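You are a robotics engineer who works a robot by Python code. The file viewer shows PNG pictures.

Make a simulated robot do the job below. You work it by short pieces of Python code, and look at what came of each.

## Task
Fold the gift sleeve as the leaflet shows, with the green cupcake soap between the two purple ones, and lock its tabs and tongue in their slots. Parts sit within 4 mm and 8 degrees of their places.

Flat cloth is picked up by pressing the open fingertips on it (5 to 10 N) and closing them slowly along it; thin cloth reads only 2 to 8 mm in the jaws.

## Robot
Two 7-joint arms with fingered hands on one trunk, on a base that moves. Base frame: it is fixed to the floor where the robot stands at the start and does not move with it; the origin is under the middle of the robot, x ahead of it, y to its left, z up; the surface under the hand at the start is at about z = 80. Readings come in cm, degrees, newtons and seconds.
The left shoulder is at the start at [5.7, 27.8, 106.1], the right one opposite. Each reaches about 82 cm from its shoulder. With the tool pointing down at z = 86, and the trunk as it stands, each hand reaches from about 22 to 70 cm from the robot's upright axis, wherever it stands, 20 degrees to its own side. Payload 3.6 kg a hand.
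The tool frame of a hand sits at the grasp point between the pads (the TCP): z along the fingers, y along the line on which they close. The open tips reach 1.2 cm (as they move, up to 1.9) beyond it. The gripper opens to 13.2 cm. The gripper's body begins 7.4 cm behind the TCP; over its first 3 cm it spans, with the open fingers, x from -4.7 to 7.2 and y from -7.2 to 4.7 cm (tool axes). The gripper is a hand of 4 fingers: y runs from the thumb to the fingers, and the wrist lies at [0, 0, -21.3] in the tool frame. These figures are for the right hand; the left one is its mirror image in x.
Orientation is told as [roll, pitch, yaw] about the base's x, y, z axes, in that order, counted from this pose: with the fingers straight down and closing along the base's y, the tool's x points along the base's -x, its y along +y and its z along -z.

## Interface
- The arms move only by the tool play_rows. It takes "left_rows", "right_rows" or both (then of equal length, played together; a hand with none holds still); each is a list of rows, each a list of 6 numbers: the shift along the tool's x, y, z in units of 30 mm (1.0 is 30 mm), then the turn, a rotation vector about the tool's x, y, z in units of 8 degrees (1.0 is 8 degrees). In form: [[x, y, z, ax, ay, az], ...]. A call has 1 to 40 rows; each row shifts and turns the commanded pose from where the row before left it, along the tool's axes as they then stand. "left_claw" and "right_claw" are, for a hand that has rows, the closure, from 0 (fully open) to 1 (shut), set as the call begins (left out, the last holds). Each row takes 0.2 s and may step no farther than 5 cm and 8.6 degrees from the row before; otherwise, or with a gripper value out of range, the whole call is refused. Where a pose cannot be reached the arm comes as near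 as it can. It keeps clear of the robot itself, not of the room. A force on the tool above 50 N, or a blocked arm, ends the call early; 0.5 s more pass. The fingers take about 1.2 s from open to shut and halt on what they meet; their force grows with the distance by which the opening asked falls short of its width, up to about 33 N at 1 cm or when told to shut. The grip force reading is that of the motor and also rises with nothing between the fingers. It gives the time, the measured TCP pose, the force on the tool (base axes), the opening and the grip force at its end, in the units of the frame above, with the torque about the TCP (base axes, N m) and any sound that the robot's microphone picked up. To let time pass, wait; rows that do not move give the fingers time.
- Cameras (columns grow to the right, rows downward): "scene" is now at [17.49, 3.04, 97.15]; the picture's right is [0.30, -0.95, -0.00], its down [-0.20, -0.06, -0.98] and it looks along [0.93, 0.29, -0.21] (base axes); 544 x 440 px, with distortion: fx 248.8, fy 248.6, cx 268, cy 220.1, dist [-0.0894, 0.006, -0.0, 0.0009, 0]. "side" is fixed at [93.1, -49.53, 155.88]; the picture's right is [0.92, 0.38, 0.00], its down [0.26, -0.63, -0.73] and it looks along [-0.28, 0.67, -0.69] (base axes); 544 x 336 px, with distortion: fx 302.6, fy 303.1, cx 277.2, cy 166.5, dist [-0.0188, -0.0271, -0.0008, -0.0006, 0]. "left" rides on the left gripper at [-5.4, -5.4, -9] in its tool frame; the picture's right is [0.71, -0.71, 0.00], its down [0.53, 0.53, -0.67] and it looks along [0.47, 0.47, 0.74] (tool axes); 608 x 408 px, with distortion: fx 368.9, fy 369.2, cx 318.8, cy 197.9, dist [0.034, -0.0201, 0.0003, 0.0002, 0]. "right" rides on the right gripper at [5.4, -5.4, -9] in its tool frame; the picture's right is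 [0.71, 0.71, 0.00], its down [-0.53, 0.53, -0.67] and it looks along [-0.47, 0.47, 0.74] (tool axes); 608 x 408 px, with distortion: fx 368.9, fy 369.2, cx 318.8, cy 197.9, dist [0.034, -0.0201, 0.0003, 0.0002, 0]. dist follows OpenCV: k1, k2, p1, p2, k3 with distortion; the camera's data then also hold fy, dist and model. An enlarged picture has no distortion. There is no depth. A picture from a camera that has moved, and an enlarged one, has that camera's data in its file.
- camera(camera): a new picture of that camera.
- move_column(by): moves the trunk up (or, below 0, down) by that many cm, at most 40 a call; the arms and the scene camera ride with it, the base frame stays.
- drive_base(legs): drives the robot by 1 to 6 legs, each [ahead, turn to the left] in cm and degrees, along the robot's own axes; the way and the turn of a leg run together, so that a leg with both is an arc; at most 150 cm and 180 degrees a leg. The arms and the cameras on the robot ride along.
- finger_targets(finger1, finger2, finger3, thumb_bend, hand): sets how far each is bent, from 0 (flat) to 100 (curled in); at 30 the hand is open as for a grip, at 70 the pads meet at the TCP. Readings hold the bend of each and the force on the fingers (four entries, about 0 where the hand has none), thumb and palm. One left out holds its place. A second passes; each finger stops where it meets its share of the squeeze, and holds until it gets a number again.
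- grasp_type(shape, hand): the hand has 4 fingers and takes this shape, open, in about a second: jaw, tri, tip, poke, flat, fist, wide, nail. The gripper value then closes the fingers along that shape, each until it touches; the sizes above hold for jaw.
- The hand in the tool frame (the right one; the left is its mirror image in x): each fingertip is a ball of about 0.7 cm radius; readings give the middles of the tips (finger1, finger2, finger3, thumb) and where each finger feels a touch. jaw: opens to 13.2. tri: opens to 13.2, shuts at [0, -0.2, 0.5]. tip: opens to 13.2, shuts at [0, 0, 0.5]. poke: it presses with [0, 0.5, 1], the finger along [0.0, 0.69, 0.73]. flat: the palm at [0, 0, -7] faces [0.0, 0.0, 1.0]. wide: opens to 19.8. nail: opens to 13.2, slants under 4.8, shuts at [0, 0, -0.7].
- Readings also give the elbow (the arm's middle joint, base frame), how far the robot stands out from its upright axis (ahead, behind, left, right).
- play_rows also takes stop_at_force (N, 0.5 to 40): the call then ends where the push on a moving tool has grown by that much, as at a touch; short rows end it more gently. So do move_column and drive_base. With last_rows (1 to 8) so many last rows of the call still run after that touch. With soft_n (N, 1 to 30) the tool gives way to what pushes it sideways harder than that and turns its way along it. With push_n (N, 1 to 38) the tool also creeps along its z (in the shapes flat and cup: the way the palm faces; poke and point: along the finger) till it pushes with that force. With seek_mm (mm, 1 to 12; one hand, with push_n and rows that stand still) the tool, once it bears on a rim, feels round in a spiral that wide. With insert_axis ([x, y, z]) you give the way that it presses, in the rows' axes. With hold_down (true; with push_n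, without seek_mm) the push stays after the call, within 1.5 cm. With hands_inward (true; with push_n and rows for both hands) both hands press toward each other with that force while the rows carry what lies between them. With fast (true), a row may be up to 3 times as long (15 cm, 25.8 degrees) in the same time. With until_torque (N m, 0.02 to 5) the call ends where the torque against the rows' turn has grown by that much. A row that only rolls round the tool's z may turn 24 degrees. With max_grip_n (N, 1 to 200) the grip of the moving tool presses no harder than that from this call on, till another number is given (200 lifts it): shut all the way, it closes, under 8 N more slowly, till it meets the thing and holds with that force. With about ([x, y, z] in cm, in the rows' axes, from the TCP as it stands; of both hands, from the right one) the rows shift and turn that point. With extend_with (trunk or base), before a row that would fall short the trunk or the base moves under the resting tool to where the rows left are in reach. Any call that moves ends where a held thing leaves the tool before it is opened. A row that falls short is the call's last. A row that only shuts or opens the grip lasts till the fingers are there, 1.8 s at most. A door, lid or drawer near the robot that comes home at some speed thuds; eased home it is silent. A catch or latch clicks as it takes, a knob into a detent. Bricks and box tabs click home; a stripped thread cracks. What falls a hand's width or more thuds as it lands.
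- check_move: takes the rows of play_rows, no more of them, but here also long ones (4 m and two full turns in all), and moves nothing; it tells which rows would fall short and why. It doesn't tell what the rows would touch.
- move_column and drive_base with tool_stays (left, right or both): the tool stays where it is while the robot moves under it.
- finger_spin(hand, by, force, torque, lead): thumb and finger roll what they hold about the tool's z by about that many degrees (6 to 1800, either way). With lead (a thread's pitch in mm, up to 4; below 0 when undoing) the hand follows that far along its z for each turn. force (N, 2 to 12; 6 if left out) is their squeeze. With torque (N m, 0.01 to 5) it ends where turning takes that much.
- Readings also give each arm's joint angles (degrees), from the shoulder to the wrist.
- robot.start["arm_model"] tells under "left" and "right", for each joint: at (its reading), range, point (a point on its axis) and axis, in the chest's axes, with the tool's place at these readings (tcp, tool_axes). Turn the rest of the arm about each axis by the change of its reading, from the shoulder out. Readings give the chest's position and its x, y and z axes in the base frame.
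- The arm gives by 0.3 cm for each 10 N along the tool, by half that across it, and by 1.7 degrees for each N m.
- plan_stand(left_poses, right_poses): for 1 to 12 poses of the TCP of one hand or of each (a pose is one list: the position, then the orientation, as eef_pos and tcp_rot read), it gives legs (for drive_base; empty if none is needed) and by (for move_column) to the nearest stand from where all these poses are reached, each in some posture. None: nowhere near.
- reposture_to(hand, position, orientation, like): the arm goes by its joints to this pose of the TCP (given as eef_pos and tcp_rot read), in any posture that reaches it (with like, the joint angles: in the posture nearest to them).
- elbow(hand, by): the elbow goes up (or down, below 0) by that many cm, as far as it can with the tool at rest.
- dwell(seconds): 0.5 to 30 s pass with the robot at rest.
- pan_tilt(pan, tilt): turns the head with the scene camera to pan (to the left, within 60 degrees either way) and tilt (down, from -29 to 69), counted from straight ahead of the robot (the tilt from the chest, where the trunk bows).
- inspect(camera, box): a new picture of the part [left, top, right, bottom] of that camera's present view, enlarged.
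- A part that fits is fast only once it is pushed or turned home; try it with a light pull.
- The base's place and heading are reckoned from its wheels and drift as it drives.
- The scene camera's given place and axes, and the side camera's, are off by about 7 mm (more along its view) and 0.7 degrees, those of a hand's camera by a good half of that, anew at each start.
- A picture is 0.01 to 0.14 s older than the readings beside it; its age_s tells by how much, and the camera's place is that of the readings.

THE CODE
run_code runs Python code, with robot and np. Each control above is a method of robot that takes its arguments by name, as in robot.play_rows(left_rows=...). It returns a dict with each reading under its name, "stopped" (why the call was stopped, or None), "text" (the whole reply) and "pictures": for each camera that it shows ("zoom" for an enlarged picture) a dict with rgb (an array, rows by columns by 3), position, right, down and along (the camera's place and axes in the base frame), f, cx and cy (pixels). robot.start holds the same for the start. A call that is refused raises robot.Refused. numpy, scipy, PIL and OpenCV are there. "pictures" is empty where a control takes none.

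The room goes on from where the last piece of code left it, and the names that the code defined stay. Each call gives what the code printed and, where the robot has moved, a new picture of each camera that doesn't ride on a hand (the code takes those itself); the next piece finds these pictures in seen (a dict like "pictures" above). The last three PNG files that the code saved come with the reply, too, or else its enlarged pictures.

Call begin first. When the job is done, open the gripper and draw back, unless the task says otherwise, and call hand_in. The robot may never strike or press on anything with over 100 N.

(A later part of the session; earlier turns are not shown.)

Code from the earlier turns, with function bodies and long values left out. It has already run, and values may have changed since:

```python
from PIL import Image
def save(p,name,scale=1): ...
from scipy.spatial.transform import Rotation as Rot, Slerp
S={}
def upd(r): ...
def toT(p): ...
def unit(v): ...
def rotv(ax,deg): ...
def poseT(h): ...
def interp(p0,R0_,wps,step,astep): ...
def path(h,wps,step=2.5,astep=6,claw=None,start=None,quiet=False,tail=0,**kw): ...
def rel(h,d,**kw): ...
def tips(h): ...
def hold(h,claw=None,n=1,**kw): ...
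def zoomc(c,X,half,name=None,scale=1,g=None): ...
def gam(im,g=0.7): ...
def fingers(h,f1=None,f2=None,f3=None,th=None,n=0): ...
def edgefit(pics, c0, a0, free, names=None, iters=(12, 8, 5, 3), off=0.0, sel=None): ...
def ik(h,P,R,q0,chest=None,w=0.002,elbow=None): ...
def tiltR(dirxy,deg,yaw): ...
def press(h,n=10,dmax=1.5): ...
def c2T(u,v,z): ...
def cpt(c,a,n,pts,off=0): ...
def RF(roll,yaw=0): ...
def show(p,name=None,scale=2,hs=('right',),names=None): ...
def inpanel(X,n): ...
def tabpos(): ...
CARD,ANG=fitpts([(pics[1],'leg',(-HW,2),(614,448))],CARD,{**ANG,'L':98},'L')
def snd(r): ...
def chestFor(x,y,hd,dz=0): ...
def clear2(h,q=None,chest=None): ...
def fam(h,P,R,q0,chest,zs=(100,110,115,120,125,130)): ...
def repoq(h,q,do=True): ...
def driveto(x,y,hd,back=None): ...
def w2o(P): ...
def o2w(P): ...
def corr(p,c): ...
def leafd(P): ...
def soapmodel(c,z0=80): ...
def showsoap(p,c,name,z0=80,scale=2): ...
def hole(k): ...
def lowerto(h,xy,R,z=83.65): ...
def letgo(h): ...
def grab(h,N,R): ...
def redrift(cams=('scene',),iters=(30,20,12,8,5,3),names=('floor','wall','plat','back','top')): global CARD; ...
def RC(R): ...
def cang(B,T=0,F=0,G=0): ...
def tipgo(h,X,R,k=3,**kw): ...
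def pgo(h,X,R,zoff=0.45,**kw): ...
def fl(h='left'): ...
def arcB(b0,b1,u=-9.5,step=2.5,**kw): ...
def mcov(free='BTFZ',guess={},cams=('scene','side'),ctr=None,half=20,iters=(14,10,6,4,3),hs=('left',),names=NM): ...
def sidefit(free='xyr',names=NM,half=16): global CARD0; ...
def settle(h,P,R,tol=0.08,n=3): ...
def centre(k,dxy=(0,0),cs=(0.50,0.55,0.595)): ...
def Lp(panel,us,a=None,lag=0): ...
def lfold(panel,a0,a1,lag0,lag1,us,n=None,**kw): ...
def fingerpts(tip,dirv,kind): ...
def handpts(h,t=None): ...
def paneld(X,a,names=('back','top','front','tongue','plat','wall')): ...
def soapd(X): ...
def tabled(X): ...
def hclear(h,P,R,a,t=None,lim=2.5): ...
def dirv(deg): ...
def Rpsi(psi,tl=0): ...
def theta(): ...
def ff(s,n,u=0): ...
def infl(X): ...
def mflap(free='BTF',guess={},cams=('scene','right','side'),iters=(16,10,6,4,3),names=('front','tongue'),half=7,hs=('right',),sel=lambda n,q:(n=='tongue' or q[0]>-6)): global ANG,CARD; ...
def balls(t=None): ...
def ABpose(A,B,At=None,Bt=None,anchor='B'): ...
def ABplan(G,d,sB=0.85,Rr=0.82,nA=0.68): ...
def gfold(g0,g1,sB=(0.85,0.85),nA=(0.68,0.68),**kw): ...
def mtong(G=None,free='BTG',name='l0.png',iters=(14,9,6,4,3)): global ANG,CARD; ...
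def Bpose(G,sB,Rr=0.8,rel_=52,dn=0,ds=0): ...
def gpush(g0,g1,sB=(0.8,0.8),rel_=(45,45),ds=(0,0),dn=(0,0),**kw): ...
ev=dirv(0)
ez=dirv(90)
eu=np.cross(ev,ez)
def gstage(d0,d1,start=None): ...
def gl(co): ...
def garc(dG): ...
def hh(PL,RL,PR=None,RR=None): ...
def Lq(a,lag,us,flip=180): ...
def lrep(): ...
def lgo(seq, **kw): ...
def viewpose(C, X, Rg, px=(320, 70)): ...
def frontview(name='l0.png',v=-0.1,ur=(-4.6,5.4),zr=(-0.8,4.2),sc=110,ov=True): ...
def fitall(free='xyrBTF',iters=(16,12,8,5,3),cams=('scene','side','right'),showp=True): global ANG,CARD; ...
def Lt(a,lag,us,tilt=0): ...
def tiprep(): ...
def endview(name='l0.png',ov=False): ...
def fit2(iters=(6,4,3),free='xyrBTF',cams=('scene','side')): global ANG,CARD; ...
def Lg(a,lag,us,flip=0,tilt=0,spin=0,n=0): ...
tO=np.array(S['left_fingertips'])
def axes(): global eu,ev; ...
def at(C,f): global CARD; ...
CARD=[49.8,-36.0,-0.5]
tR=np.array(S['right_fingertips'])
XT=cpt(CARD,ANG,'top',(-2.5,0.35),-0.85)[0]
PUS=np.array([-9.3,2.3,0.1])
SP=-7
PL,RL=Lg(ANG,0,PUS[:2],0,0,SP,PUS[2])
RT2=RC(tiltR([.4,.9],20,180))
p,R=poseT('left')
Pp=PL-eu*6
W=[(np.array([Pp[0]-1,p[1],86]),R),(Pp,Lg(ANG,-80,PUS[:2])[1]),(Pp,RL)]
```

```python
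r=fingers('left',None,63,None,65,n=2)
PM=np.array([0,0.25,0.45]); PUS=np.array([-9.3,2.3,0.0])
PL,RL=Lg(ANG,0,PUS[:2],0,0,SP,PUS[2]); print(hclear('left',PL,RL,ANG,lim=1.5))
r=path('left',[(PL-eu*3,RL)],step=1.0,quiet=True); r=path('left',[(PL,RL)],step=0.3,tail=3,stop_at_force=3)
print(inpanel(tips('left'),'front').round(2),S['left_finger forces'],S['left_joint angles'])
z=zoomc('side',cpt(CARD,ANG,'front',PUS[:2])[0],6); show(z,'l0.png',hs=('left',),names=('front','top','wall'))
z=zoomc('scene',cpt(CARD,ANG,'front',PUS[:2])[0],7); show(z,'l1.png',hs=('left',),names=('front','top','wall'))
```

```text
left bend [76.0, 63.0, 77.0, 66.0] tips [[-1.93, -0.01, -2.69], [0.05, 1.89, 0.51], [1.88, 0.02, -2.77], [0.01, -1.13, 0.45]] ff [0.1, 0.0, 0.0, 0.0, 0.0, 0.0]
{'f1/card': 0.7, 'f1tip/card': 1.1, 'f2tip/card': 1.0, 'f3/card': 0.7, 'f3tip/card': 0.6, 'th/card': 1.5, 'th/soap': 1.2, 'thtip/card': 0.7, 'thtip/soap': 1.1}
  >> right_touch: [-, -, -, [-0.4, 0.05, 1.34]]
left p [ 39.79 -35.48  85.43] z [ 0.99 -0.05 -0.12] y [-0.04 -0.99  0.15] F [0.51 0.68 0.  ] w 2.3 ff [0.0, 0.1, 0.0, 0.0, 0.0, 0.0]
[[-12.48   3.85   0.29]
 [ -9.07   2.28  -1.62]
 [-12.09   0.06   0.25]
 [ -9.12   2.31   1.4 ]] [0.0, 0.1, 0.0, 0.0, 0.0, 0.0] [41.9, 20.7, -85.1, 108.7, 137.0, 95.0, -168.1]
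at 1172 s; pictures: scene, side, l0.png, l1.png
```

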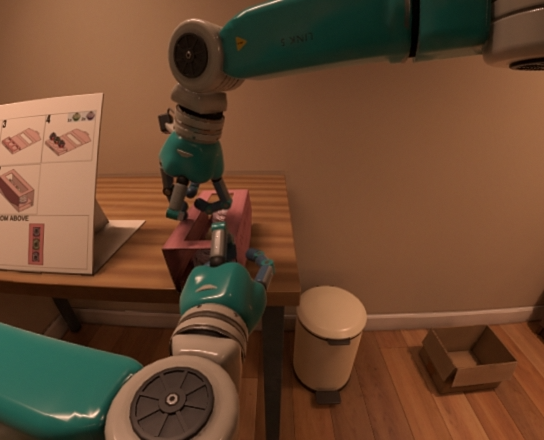

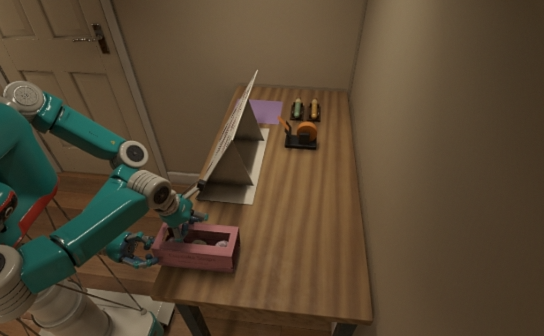

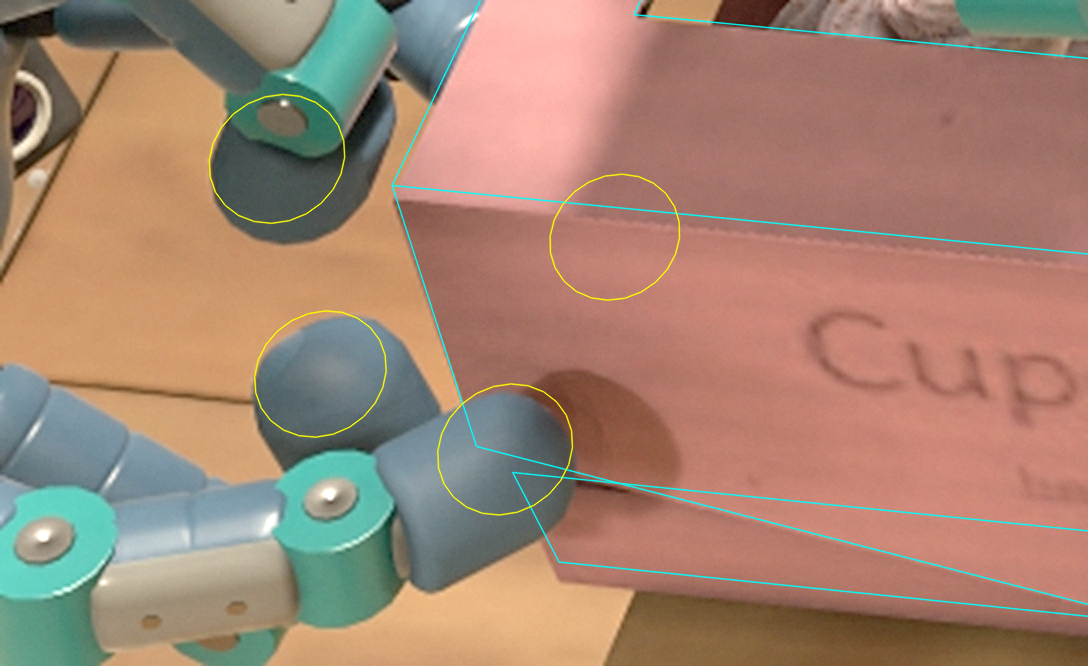

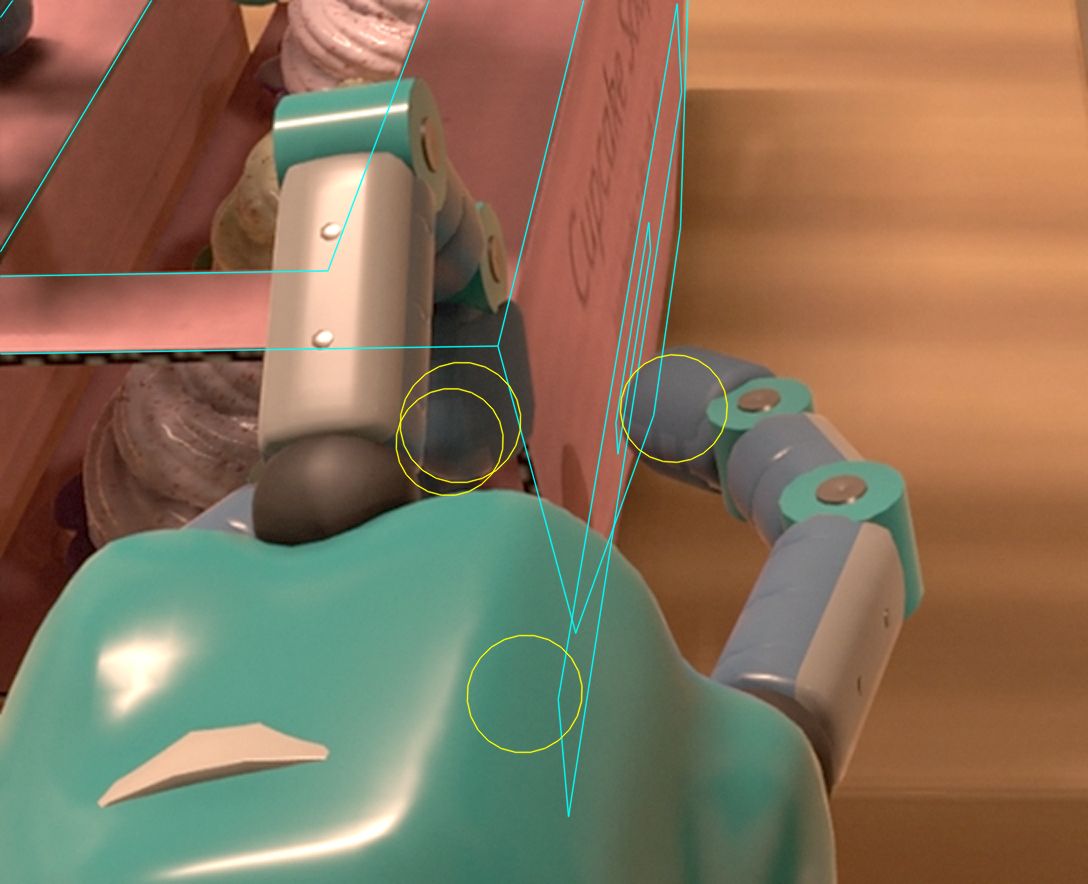

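```python
r=fingers('left',None,68,None,68,n=1)
r=fingers('left',None,74,None,71,n=1); print(fl(),fl('right'),snd(r))
```

```text
left bend [76.0, 68.0, 77.0, 70.0] tips [[-1.93, -0.01, -2.69], [-0.01, 1.04, 0.48], [1.88, 0.02, -2.77], [0.05, -0.82, 0.44]] ff [0.1, 0.0, 0.1, 0.1, 0.0, 0.0]
left bend [76.0, 71.0, 77.0, 70.0] tips [[-1.93, -0.01, -2.69], [-0.05, 0.6, 0.31], [1.88, 0.02, -2.77], [0.02, -0.47, 0.17]] ff [0.0, 11.8, 0.0, 0.1, 11.4, 0.1]
[ 2.85 -0.77 -0.33] [-1.38  0.93  8.47] []
at 1174 s; pictures: scene, side
```

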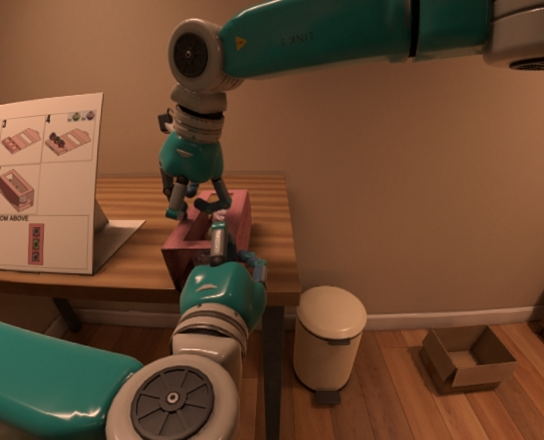

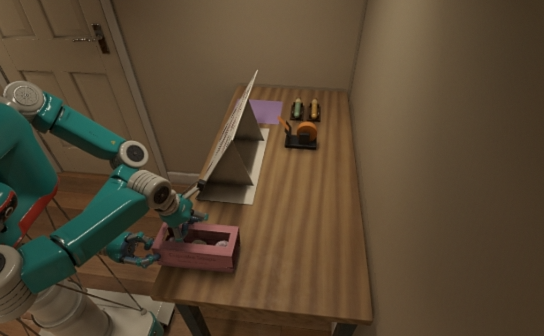

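```python
r=rel('left',eu*0.12,step=0.1,tail=3,quiet=True); print(fl(),toT(S['left_torque']))
t_=np.array(S['left_fingertips']); PM=(t_[1]+t_[3])/2
P_=fit2(iters=(5,3),free='BTF'); pl,Rl=poseT('left'); PUS=inpanel(pl+Rl@PM,'front')[0]; print(PUS)
def Lt(a,lag,us,tilt=0): return Lg(a,lag,us,0,tilt,SP,PUS[2])
def lrep():
    pl,Rl=poseT('left'); print('pinch',inpanel(pl+Rl@PM,'front').round(2),hh(pl,Rl),'dR',Rot.from_matrix(Rl@Lt(ANG,0,PUS[:2])[1].T).as_rotvec(degrees=True).round(1))
lrep(); B_,T_,F_=ANG['B'],ANG['T'],ANG['F']; st0=(B_,T_,F_,0,0)
for dF,lag in((2,-3),(4,-6)):
    s1=(B_,T_+0.15*dF,F_-dF,lag,0); r=lgo([st0,s1],stop_at_force=4); st0=s1
    P_=fit2(iters=(8,5,3),free='BTF'); lrep()
```

```text
[ 0.11 -0.51  0.02] [-0.01  0.01 -0.05]
fit [ 49.35 -36.12  -1.85] {'W': 90.5, 'P': 89.0, 'L': 90.5, 'Z': 0.0, 'B': 84.6, 'T': 94.2, 'F': 81.7, 'G': 91.0} n 438 med 0.7
tongue tip [[-0.    0.66  1.07]] hinge [[ 0.   -0.53  1.24]]
[-9.29  2.28  0.04]
pinch [[-9.29  2.28  0.04]] (5.9, 'f3', 'body') dR [ 0.6 -0.1 -0.1]
None FL [-0.29 -0.44 -0.17] tq [-0.    0.03 -0.03] [0.1, 12.7, 0.0, 0.1, 12.0, 0.0] FR [-0.36  1.24  7.42] [] [40.6, 20.8, -83.8, 108.7, 136.1, 93.4, -163.4]
fit [ 49.35 -36.12  -1.85] {'W': 90.5, 'P': 89.0, 'L': 90.5, 'Z': 0.0, 'B': 85.2, 'T': 93.7, 'F': 81.9, 'G': 91.0} n 445 med 0.66
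tongue tip [[-0.    0.61  1.06]] hinge [[ 0.   -0.58  1.24]]
pinch [[-9.29  2.28  0.04]] (5.5, 'f3', 'f3') dR [-5.2  0.2  0.1]
None FL [-1.55  0.48  0.57] tq [ 0.05 -0.02 -0.01] [0.0, 12.8, 0.0, 0.0, 13.1, 0.1] FR [-0.78  0.97  7.2 ] [] [39.6, 20.9, -83.1, 108.7, 135.1, 92.0, -159.6]
fit [ 49.35 -36.12  -1.85] {'W': 90.5, 'P': 89.0, 'L': 90.5, 'Z': 0.0, 'B': 86.3, 'T': 92.9, 'F': 82.1, 'G': 91.0} n 453 med 0.65
tongue tip [[0.   0.53 1.04]] hinge [[ 0.   -0.66  1.2 ]]
pinch [[-9.26  2.22  0.24]] (5.0, 'f3', 'f3') dR [-10.    0.3   0. ]
at 1178 s; pictures: scene, side, l1.png
```

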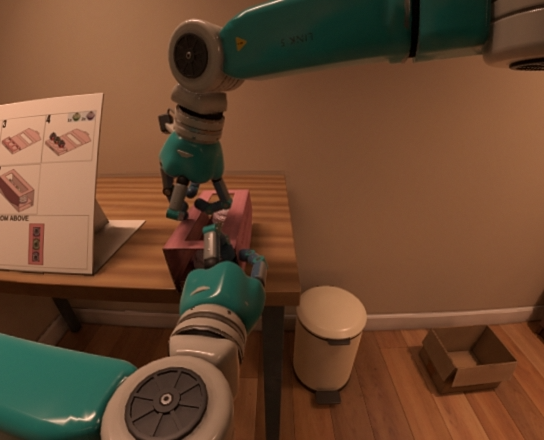

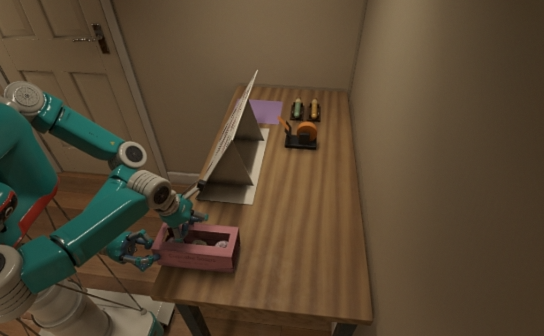

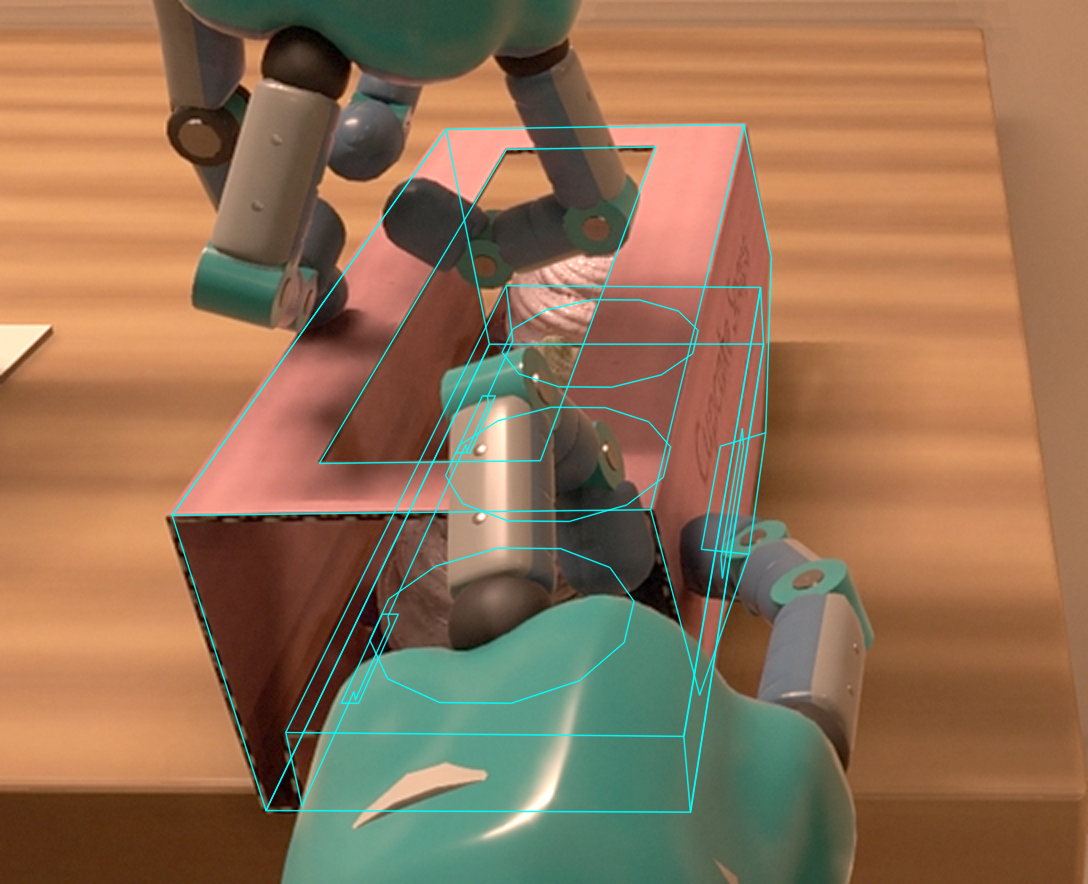

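```python
r=lgo([st0,(85.5,93.7,82,0,0)],stop_at_force=4); cur=(85.5,93.7,82,0,0)
for B_,th_,lag in((88.5,266,6),(91.5,271,12)):
    r=hold('right',n=1,push_n=7)
    r=rel('right',-ev*0.39,step=0.1,tail=2,quiet=True,push_n=7,hold_down=True)
    nx=(B_,179.5-B_,th_-179.5,lag,0); r=lgo([cur,nx],stop_at_force=4); cur=nx
    P_=fit2(iters=(10,6,4,3)); lrep(); print(inpanel(tips('right')[3],'top').round(2))
show(P_['side'],'l0.png',hs=(),names=('top','front','back','wall'))
```

```text
None FL [-0.58  1.14  0.41] tq [-0.02 -0.   -0.02] [0.1, 11.4, 0.0, 0.1, 12.8, 0.1] FR [-1.09 -0.97  7.8 ] [] [41.4, 20.1, -84.6, 108.0, 136.6, 94.6, -168.0]
None FL [-1.01  0.74  0.45] tq [-0.02 -0.   -0.03] [0.1, 11.8, 0.0, 0.0, 13.1, 0.1] FR [ 0.2  -0.64  7.36] ['heard: click, click, click, click'] [50.1, 19.1, -92.0, 107.2, 144.1, 102.6, -172.3]
fit [ 49.38 -36.05  -1.83] {'W': 90.5, 'P': 89.0, 'L': 90.5, 'Z': 0.0, 'B': 90.3, 'T': 88.7, 'F': 86.6, 'G': 91.0} n 465 med 0.73
tongue tip [[-0.   0.5  1.1]] hinge [[ 0.   -0.7   1.17]]
pinch [[-9.37  2.3   0.2 ]] (6.2, 'th', 'f3') dR [ 6.6 -0.2  0.3]
[[-2.5   0.5  -0.91]]
None FL [-1.48 -0.52 -0.01] tq [-0.06 -0.    0.03] [0.1, 13.5, 0.1, 0.0, 13.1, 0.1] FR [0.16 0.51 7.55] ['heard: click'] [60.3, 17.1, -101.2, 106.2, 154.4, 109.2, -172.6]
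fit [ 49.43 -36.03  -1.67] {'W': 90.5, 'P': 89.0, 'L': 90.5, 'Z': 0.0, 'B': 91.8, 'T': 88.2, 'F': 87.9, 'G': 91.0} n 463 med 0.51
tongue tip [[0.   0.56 0.97]] hinge [[-0.   -0.64  1.  ]]
pinch [[-9.29  2.16  0.25]] (5.5, 'th', 'f3') dR [15.1 -0.5 -0.4]
[[-2.57  0.55 -1.  ]]
at 1188 s; pictures: scene, side, l1.png, l0.png
```

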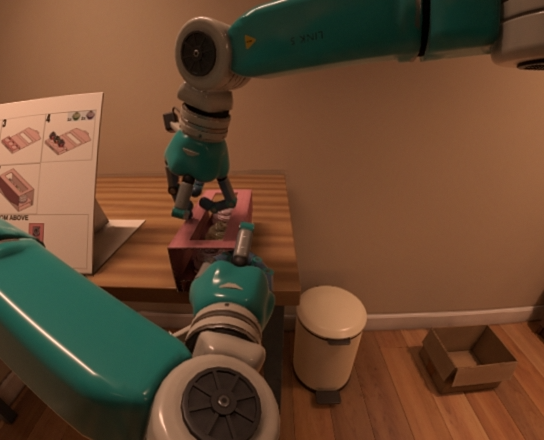

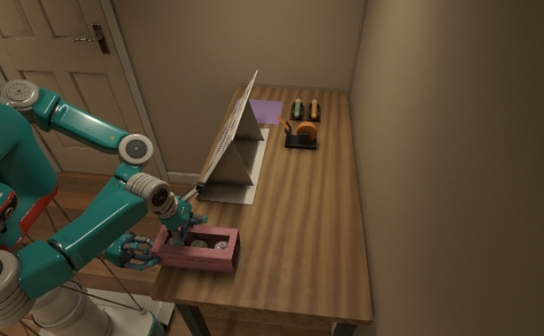

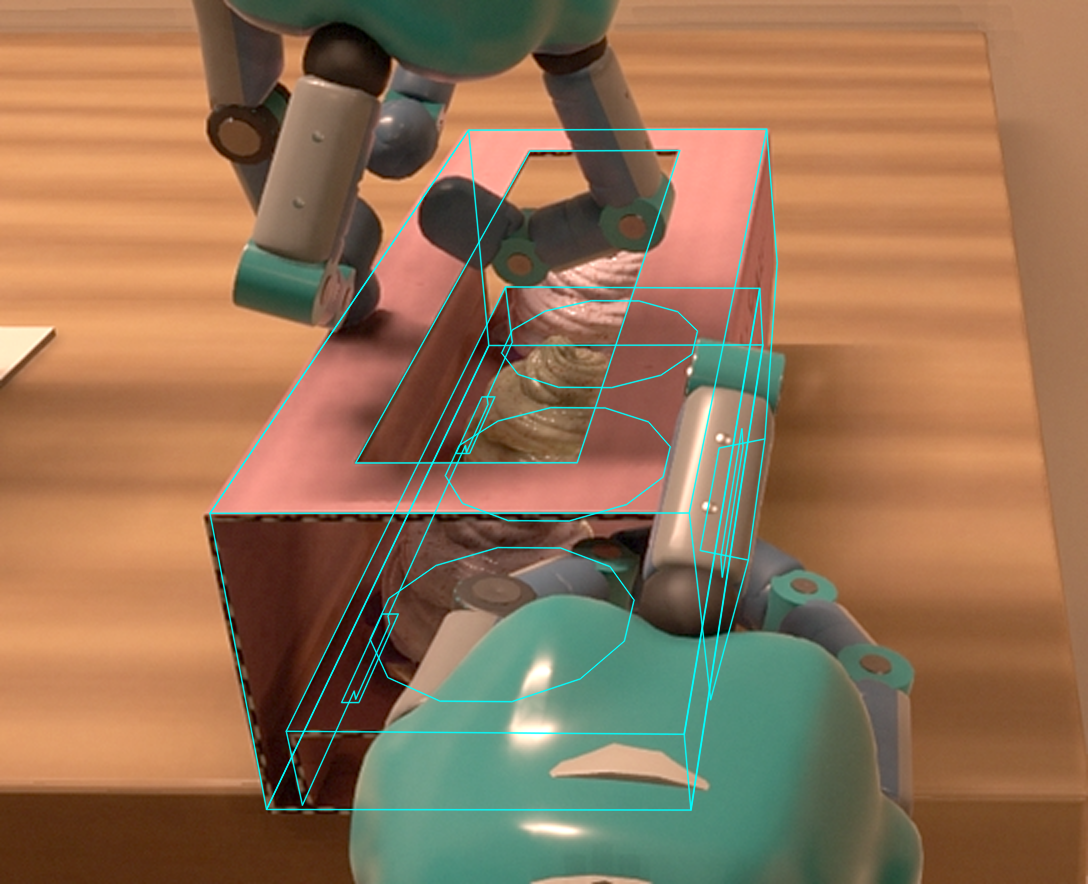

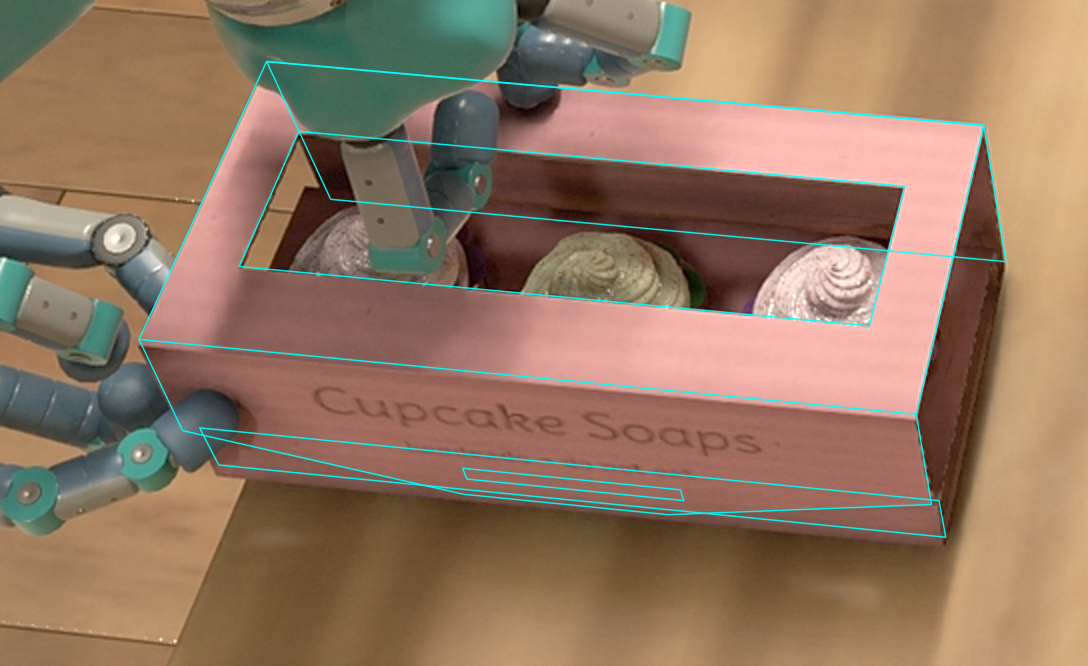

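```python
r=lgo([cur,(91.5,88.2,88.3,0,0)],stop_at_force=4)
r=fingers('left',None,68,None,68,n=1); print(snd(r))
r=fingers('left',None,63,None,65,n=1); print(snd(r))
r=rel('left',-eu*3,step=0.4,quiet=True,stop_at_force=3); print(snd(r)); r=rel('left',-eu*4,step=1.0,tail=1,quiet=True)
P_=fit2(iters=(8,5,3)); z=endview('l2.png')
r=rel('right',ez*1.0,step=0.1,tail=2,quiet=True); print(snd(r)); r=rel('right',ez*3,step=1,tail=4,quiet=True); print(snd(r))
ANG.update(B=87,T=92,F=84); P_=fit2(iters=(14,8,5,3)); z=endview()
```

```text
None FL [-1.53 -0.02  0.29] tq [-0.02 -0.   -0.02] [0.0, 12.3, 0.0, 0.0, 12.4, 0.0] FR [-0.09 -0.03  8.22] [] [56.6, 18.4, -97.8, 106.8, 150.3, 105.8, -161.9]
left bend [76.0, 68.0, 77.0, 70.0] tips [[-1.93, -0.01, -2.69], [-0.02, 1.03, 0.51], [1.88, 0.02, -2.77], [-0.03, -0.86, 0.33]] ff [0.0, 0.0, 0.1, 0.0, 0.0, 0.0]
[]
left bend [76.0, 63.0, 77.0, 66.0] tips [[-1.93, -0.01, -2.69], [-0.01, 1.78, 0.51], [1.88, 0.02, -2.77], [0.07, -1.2, 0.32]] ff [0.0, 0.0, 0.1, 0.0, 0.0, 0.0]
[]
[]
fit [ 49.51 -36.02  -1.34] {'W': 90.5, 'P': 89.0, 'L': 90.5, 'Z': 0.0, 'B': 91.8, 'T': 87.2, 'F': 88.3, 'G': 91.0} n 480 med 0.65
tongue tip [[-0.    0.5   1.13]] hinge [[-0.   -0.7   1.16]]
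[]
[]
fit [ 49.51 -36.03  -1.38] {'W': 90.5, 'P': 89.0, 'L': 90.5, 'Z': 0.0, 'B': 91.3, 'T': 87.6, 'F': 88.3, 'G': 91.0} n 489 med 0.58
tongue tip [[-0.    0.54  1.14]] hinge [[ 0.   -0.66  1.18]]
at 1201 s; pictures: scene, side, l2.png, l1.png, l0.png
```

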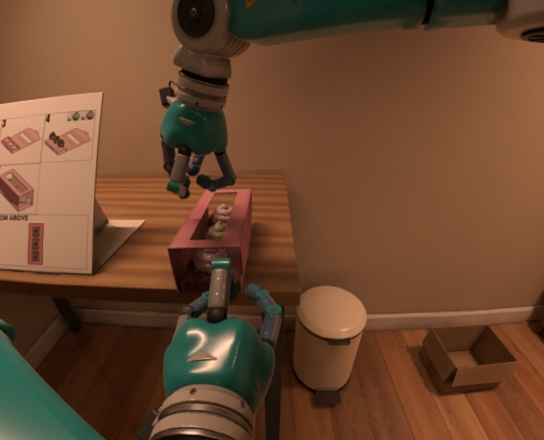

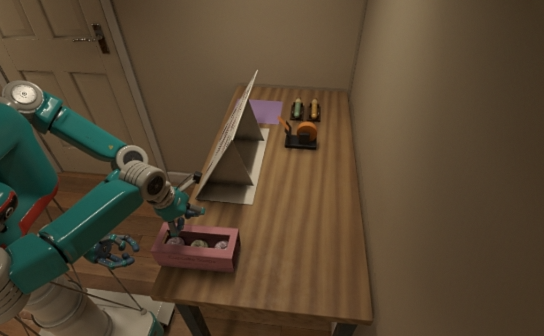

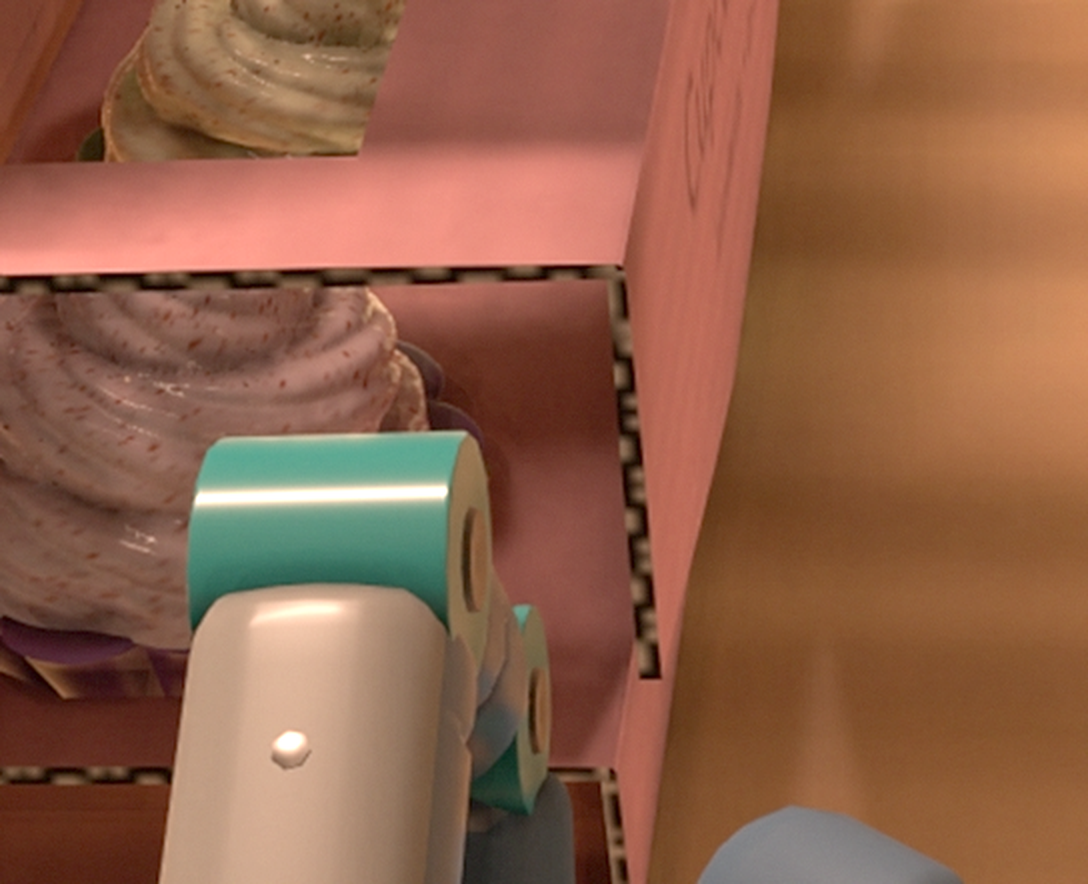

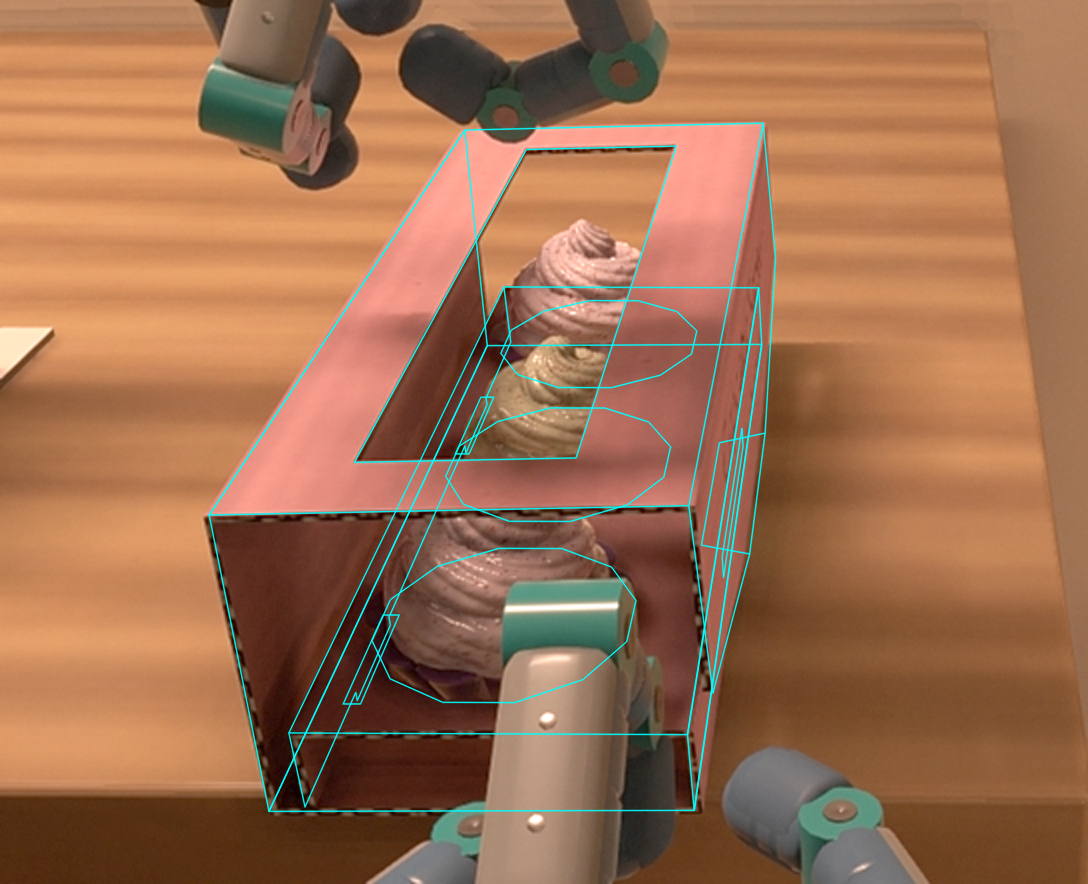

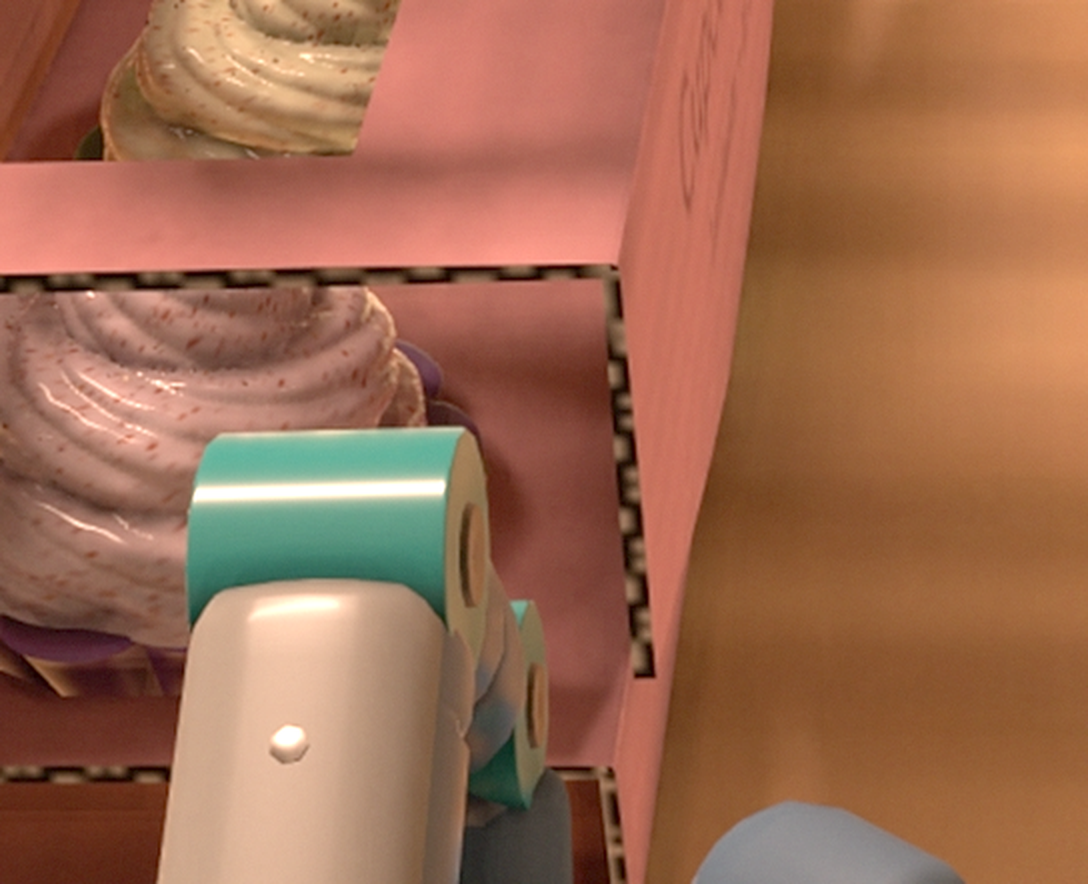

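```python
axes()
def viewposeL(C,X,Rg,px=(320,70)):
    rt,dn,al=np.array([0.71,-0.71,0]),np.array([0.53,0.53,-0.67]),np.array([0.47,0.47,0.74])
    d=unit(al+rt*(px[0]-318.8)/369+dn*(px[1]-197.9)/369); w=unit(X-C); a=Rg@d; ax=np.cross(a,w)
    R=rotv(ax,np.degrees(np.arctan2(np.linalg.norm(ax),a@w)))@Rg
    return C-R@np.array([-5.4,-5.4,-9]),R
PVL,RVL=viewposeL(c2T(-26,0.8,1.0),c2T(-3,0.8,1.0),RC(RF(-135)),px=(320,75))
print(inpanel(PVL,'floor').round(1),hclear('left',PVL,RVL,ANG,lim=4),ik('left',PVL,RVL,S['left_joint angles'])[0].round(),hh(PVL,RVL))
r=rel('right',ez*5,step=1.5,quiet=True)
r=path('left',[(PVL-eu*1.5,RVL),(PVL,RVL)],step=1.2,astep=7,tail=3)
def upright(z,name,g=0.55,sc=2):
    d=toT(z['down']); rr=toT(z['right']); ang=np.degrees(np.arctan2(-rr[2],-d[2]))
    im=Image.fromarray(gam(z['rgb'],g)).resize((z['rgb'].shape[1]*sc,z['rgb'].shape[0]*sc),Image.BICUBIC).rotate(-ang,Image.BICUBIC,expand=False); im.save(name)
z=zoomc('left',c2T(-5,0.3,1.3),2.6); upright(z,'l0.png')
z=zoomc('left',c2T(-9,3.0,2.5),6.5); upright(z,'l1.png'); print(inpanel(toT(z['position']),'floor'))
```

```text
[[-14.7   0.8   4.5]] {'f2/card': 2.9, 'f2tip/card': 2.2, 'f3/card': 3.9, 'thtip/card': 3.3} [  36.   19.  -79.  120.  149.  102. -142.] (7.6, 'f3', 'f3')
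left p [ 34.83 -34.91  84.65] z [ 0.92 -0.03 -0.4 ] y [ 0.26 -0.72  0.65] F [-0.23 -0.77 -0.4 ] w 2.23 ff [0.1, 0.0, 0.0, 0.1, 0.0, 0.0]
[[-26.     0.76   1.19]]
at 1205 s; pictures: scene, side, l0.png, l1.png
```

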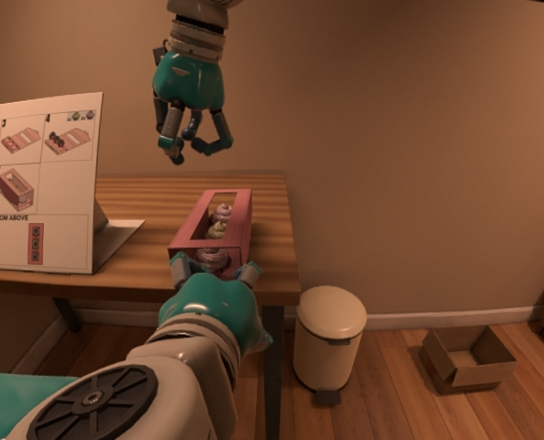

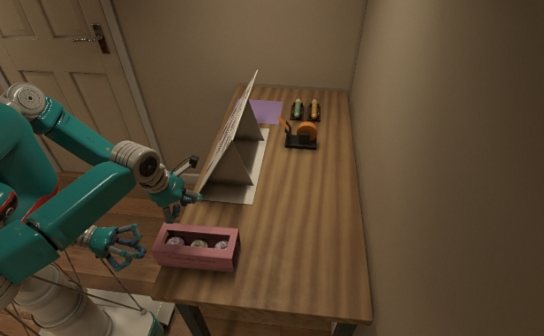

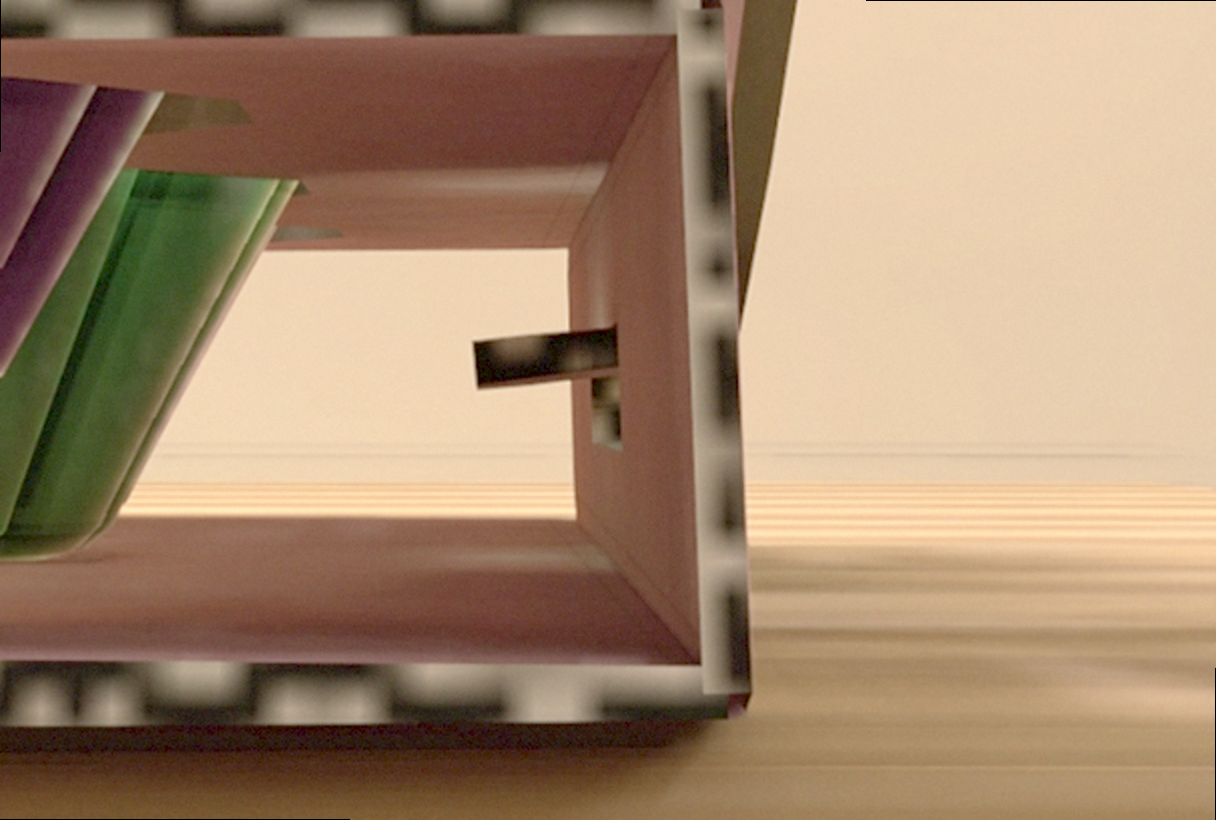

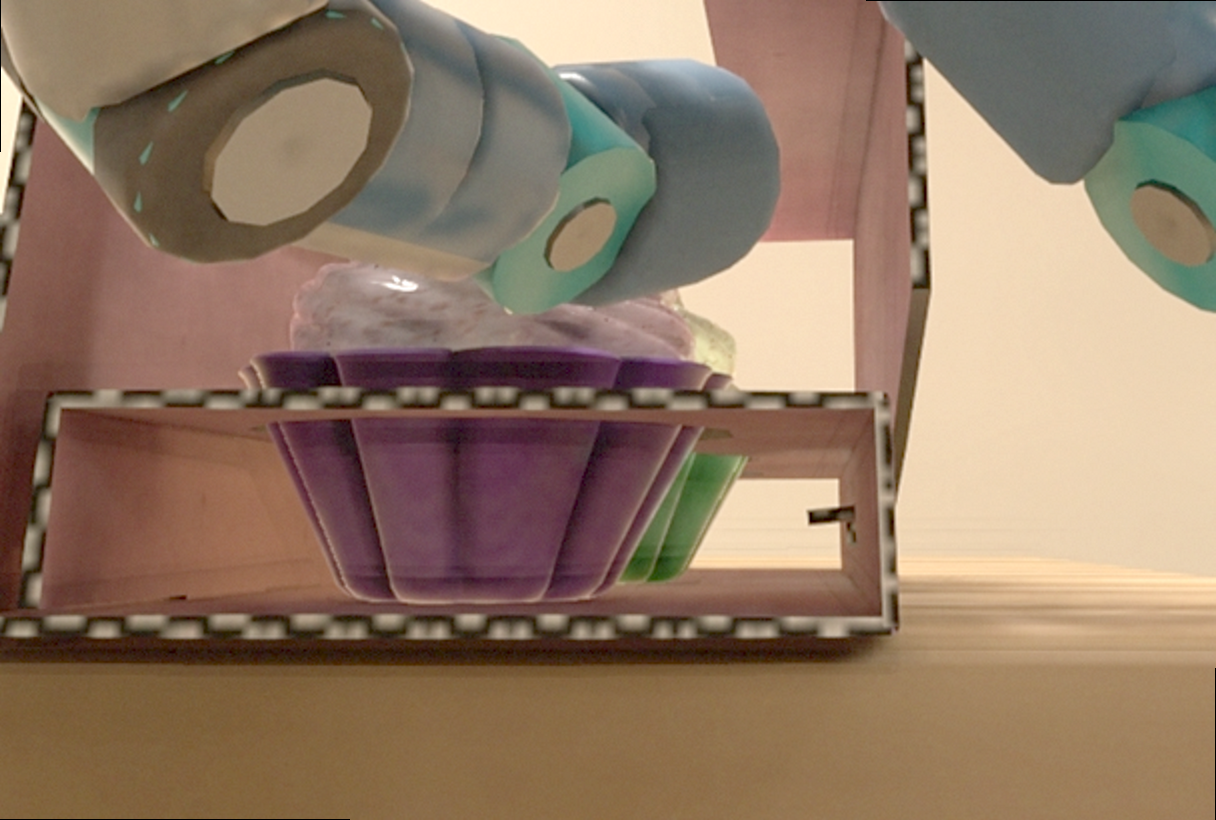

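```python
z=zoomc('left',c2T(-6.82,4.5,1.5),3.8); upright(z,'l0.png',g=0.45)
zs=zoomc('side',c2T(0,4.5,4),11); save(gam(zs['rgb'],0.6),'l1.png',2)
```

```text
at 1205 s; pictures: l0.png, l1.png
```

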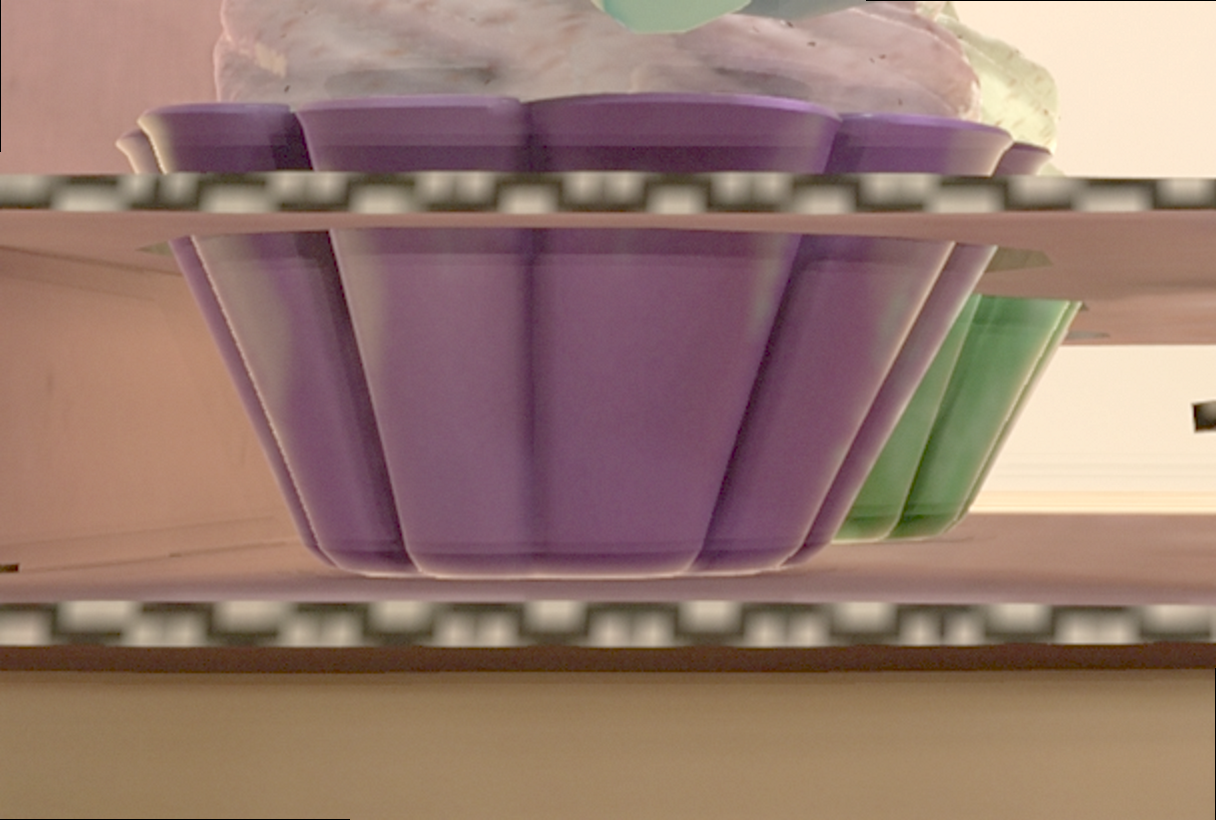

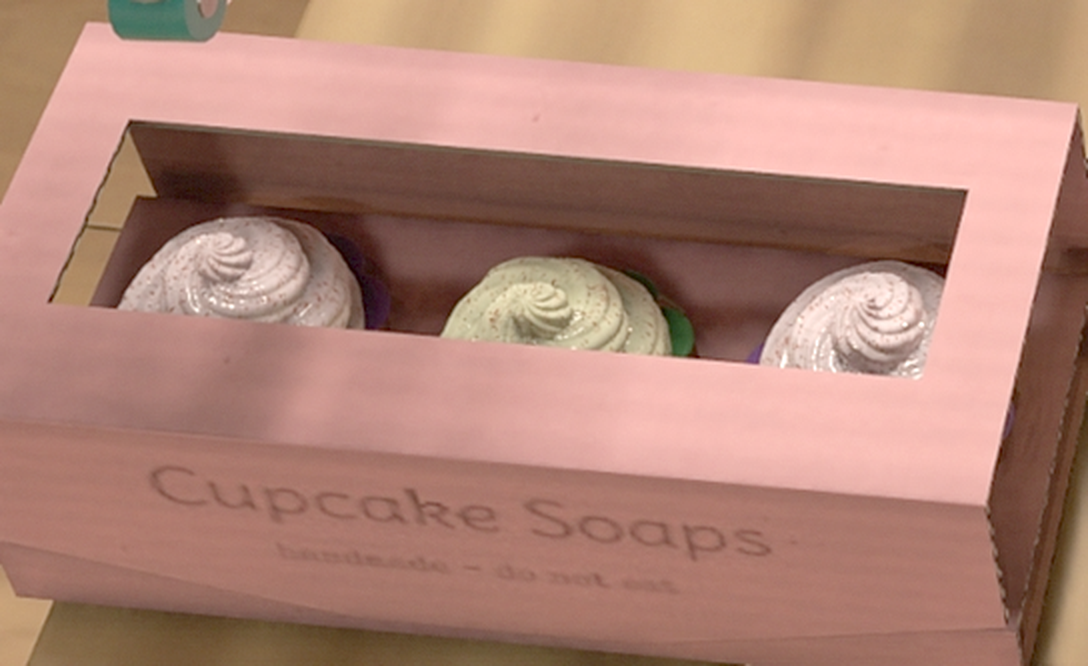

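```python
def tongueview(name):
    z=zoomc('left',c2T(-5,0.3,1.3),2.6); upright(z,name); return z
def topfit():
    global CARD,ANG
    P={'scene':zoomc('scene',c2T(-2,4,4),13),'side':zoomc('side',c2T(-1,3,4),15)}
    CARD,ANG=edgefit(list(P.values()),CARD,ANG,'BTF',names=('top','front'),iters=(6,4,3)); return P
topfit()
for i in range(2): r=upd(robot.dwell(seconds=30)); print(snd(r))
topfit(); z=tongueview('l0.png')
```

```text
fit [ 49.51 -36.03  -1.38] {'W': 90.5, 'P': 89.0, 'L': 90.5, 'Z': 0.0, 'B': 91.4, 'T': 87.6, 'F': 88.1, 'G': 91.0} n 339 med 0.49
[]
[]
fit [ 49.51 -36.03  -1.38] {'W': 90.5, 'P': 89.0, 'L': 90.5, 'Z': 0.0, 'B': 91.4, 'T': 87.6, 'F': 88.1, 'G': 91.0} n 339 med 0.5
at 1265 s; pictures: scene, side, l0.png
```

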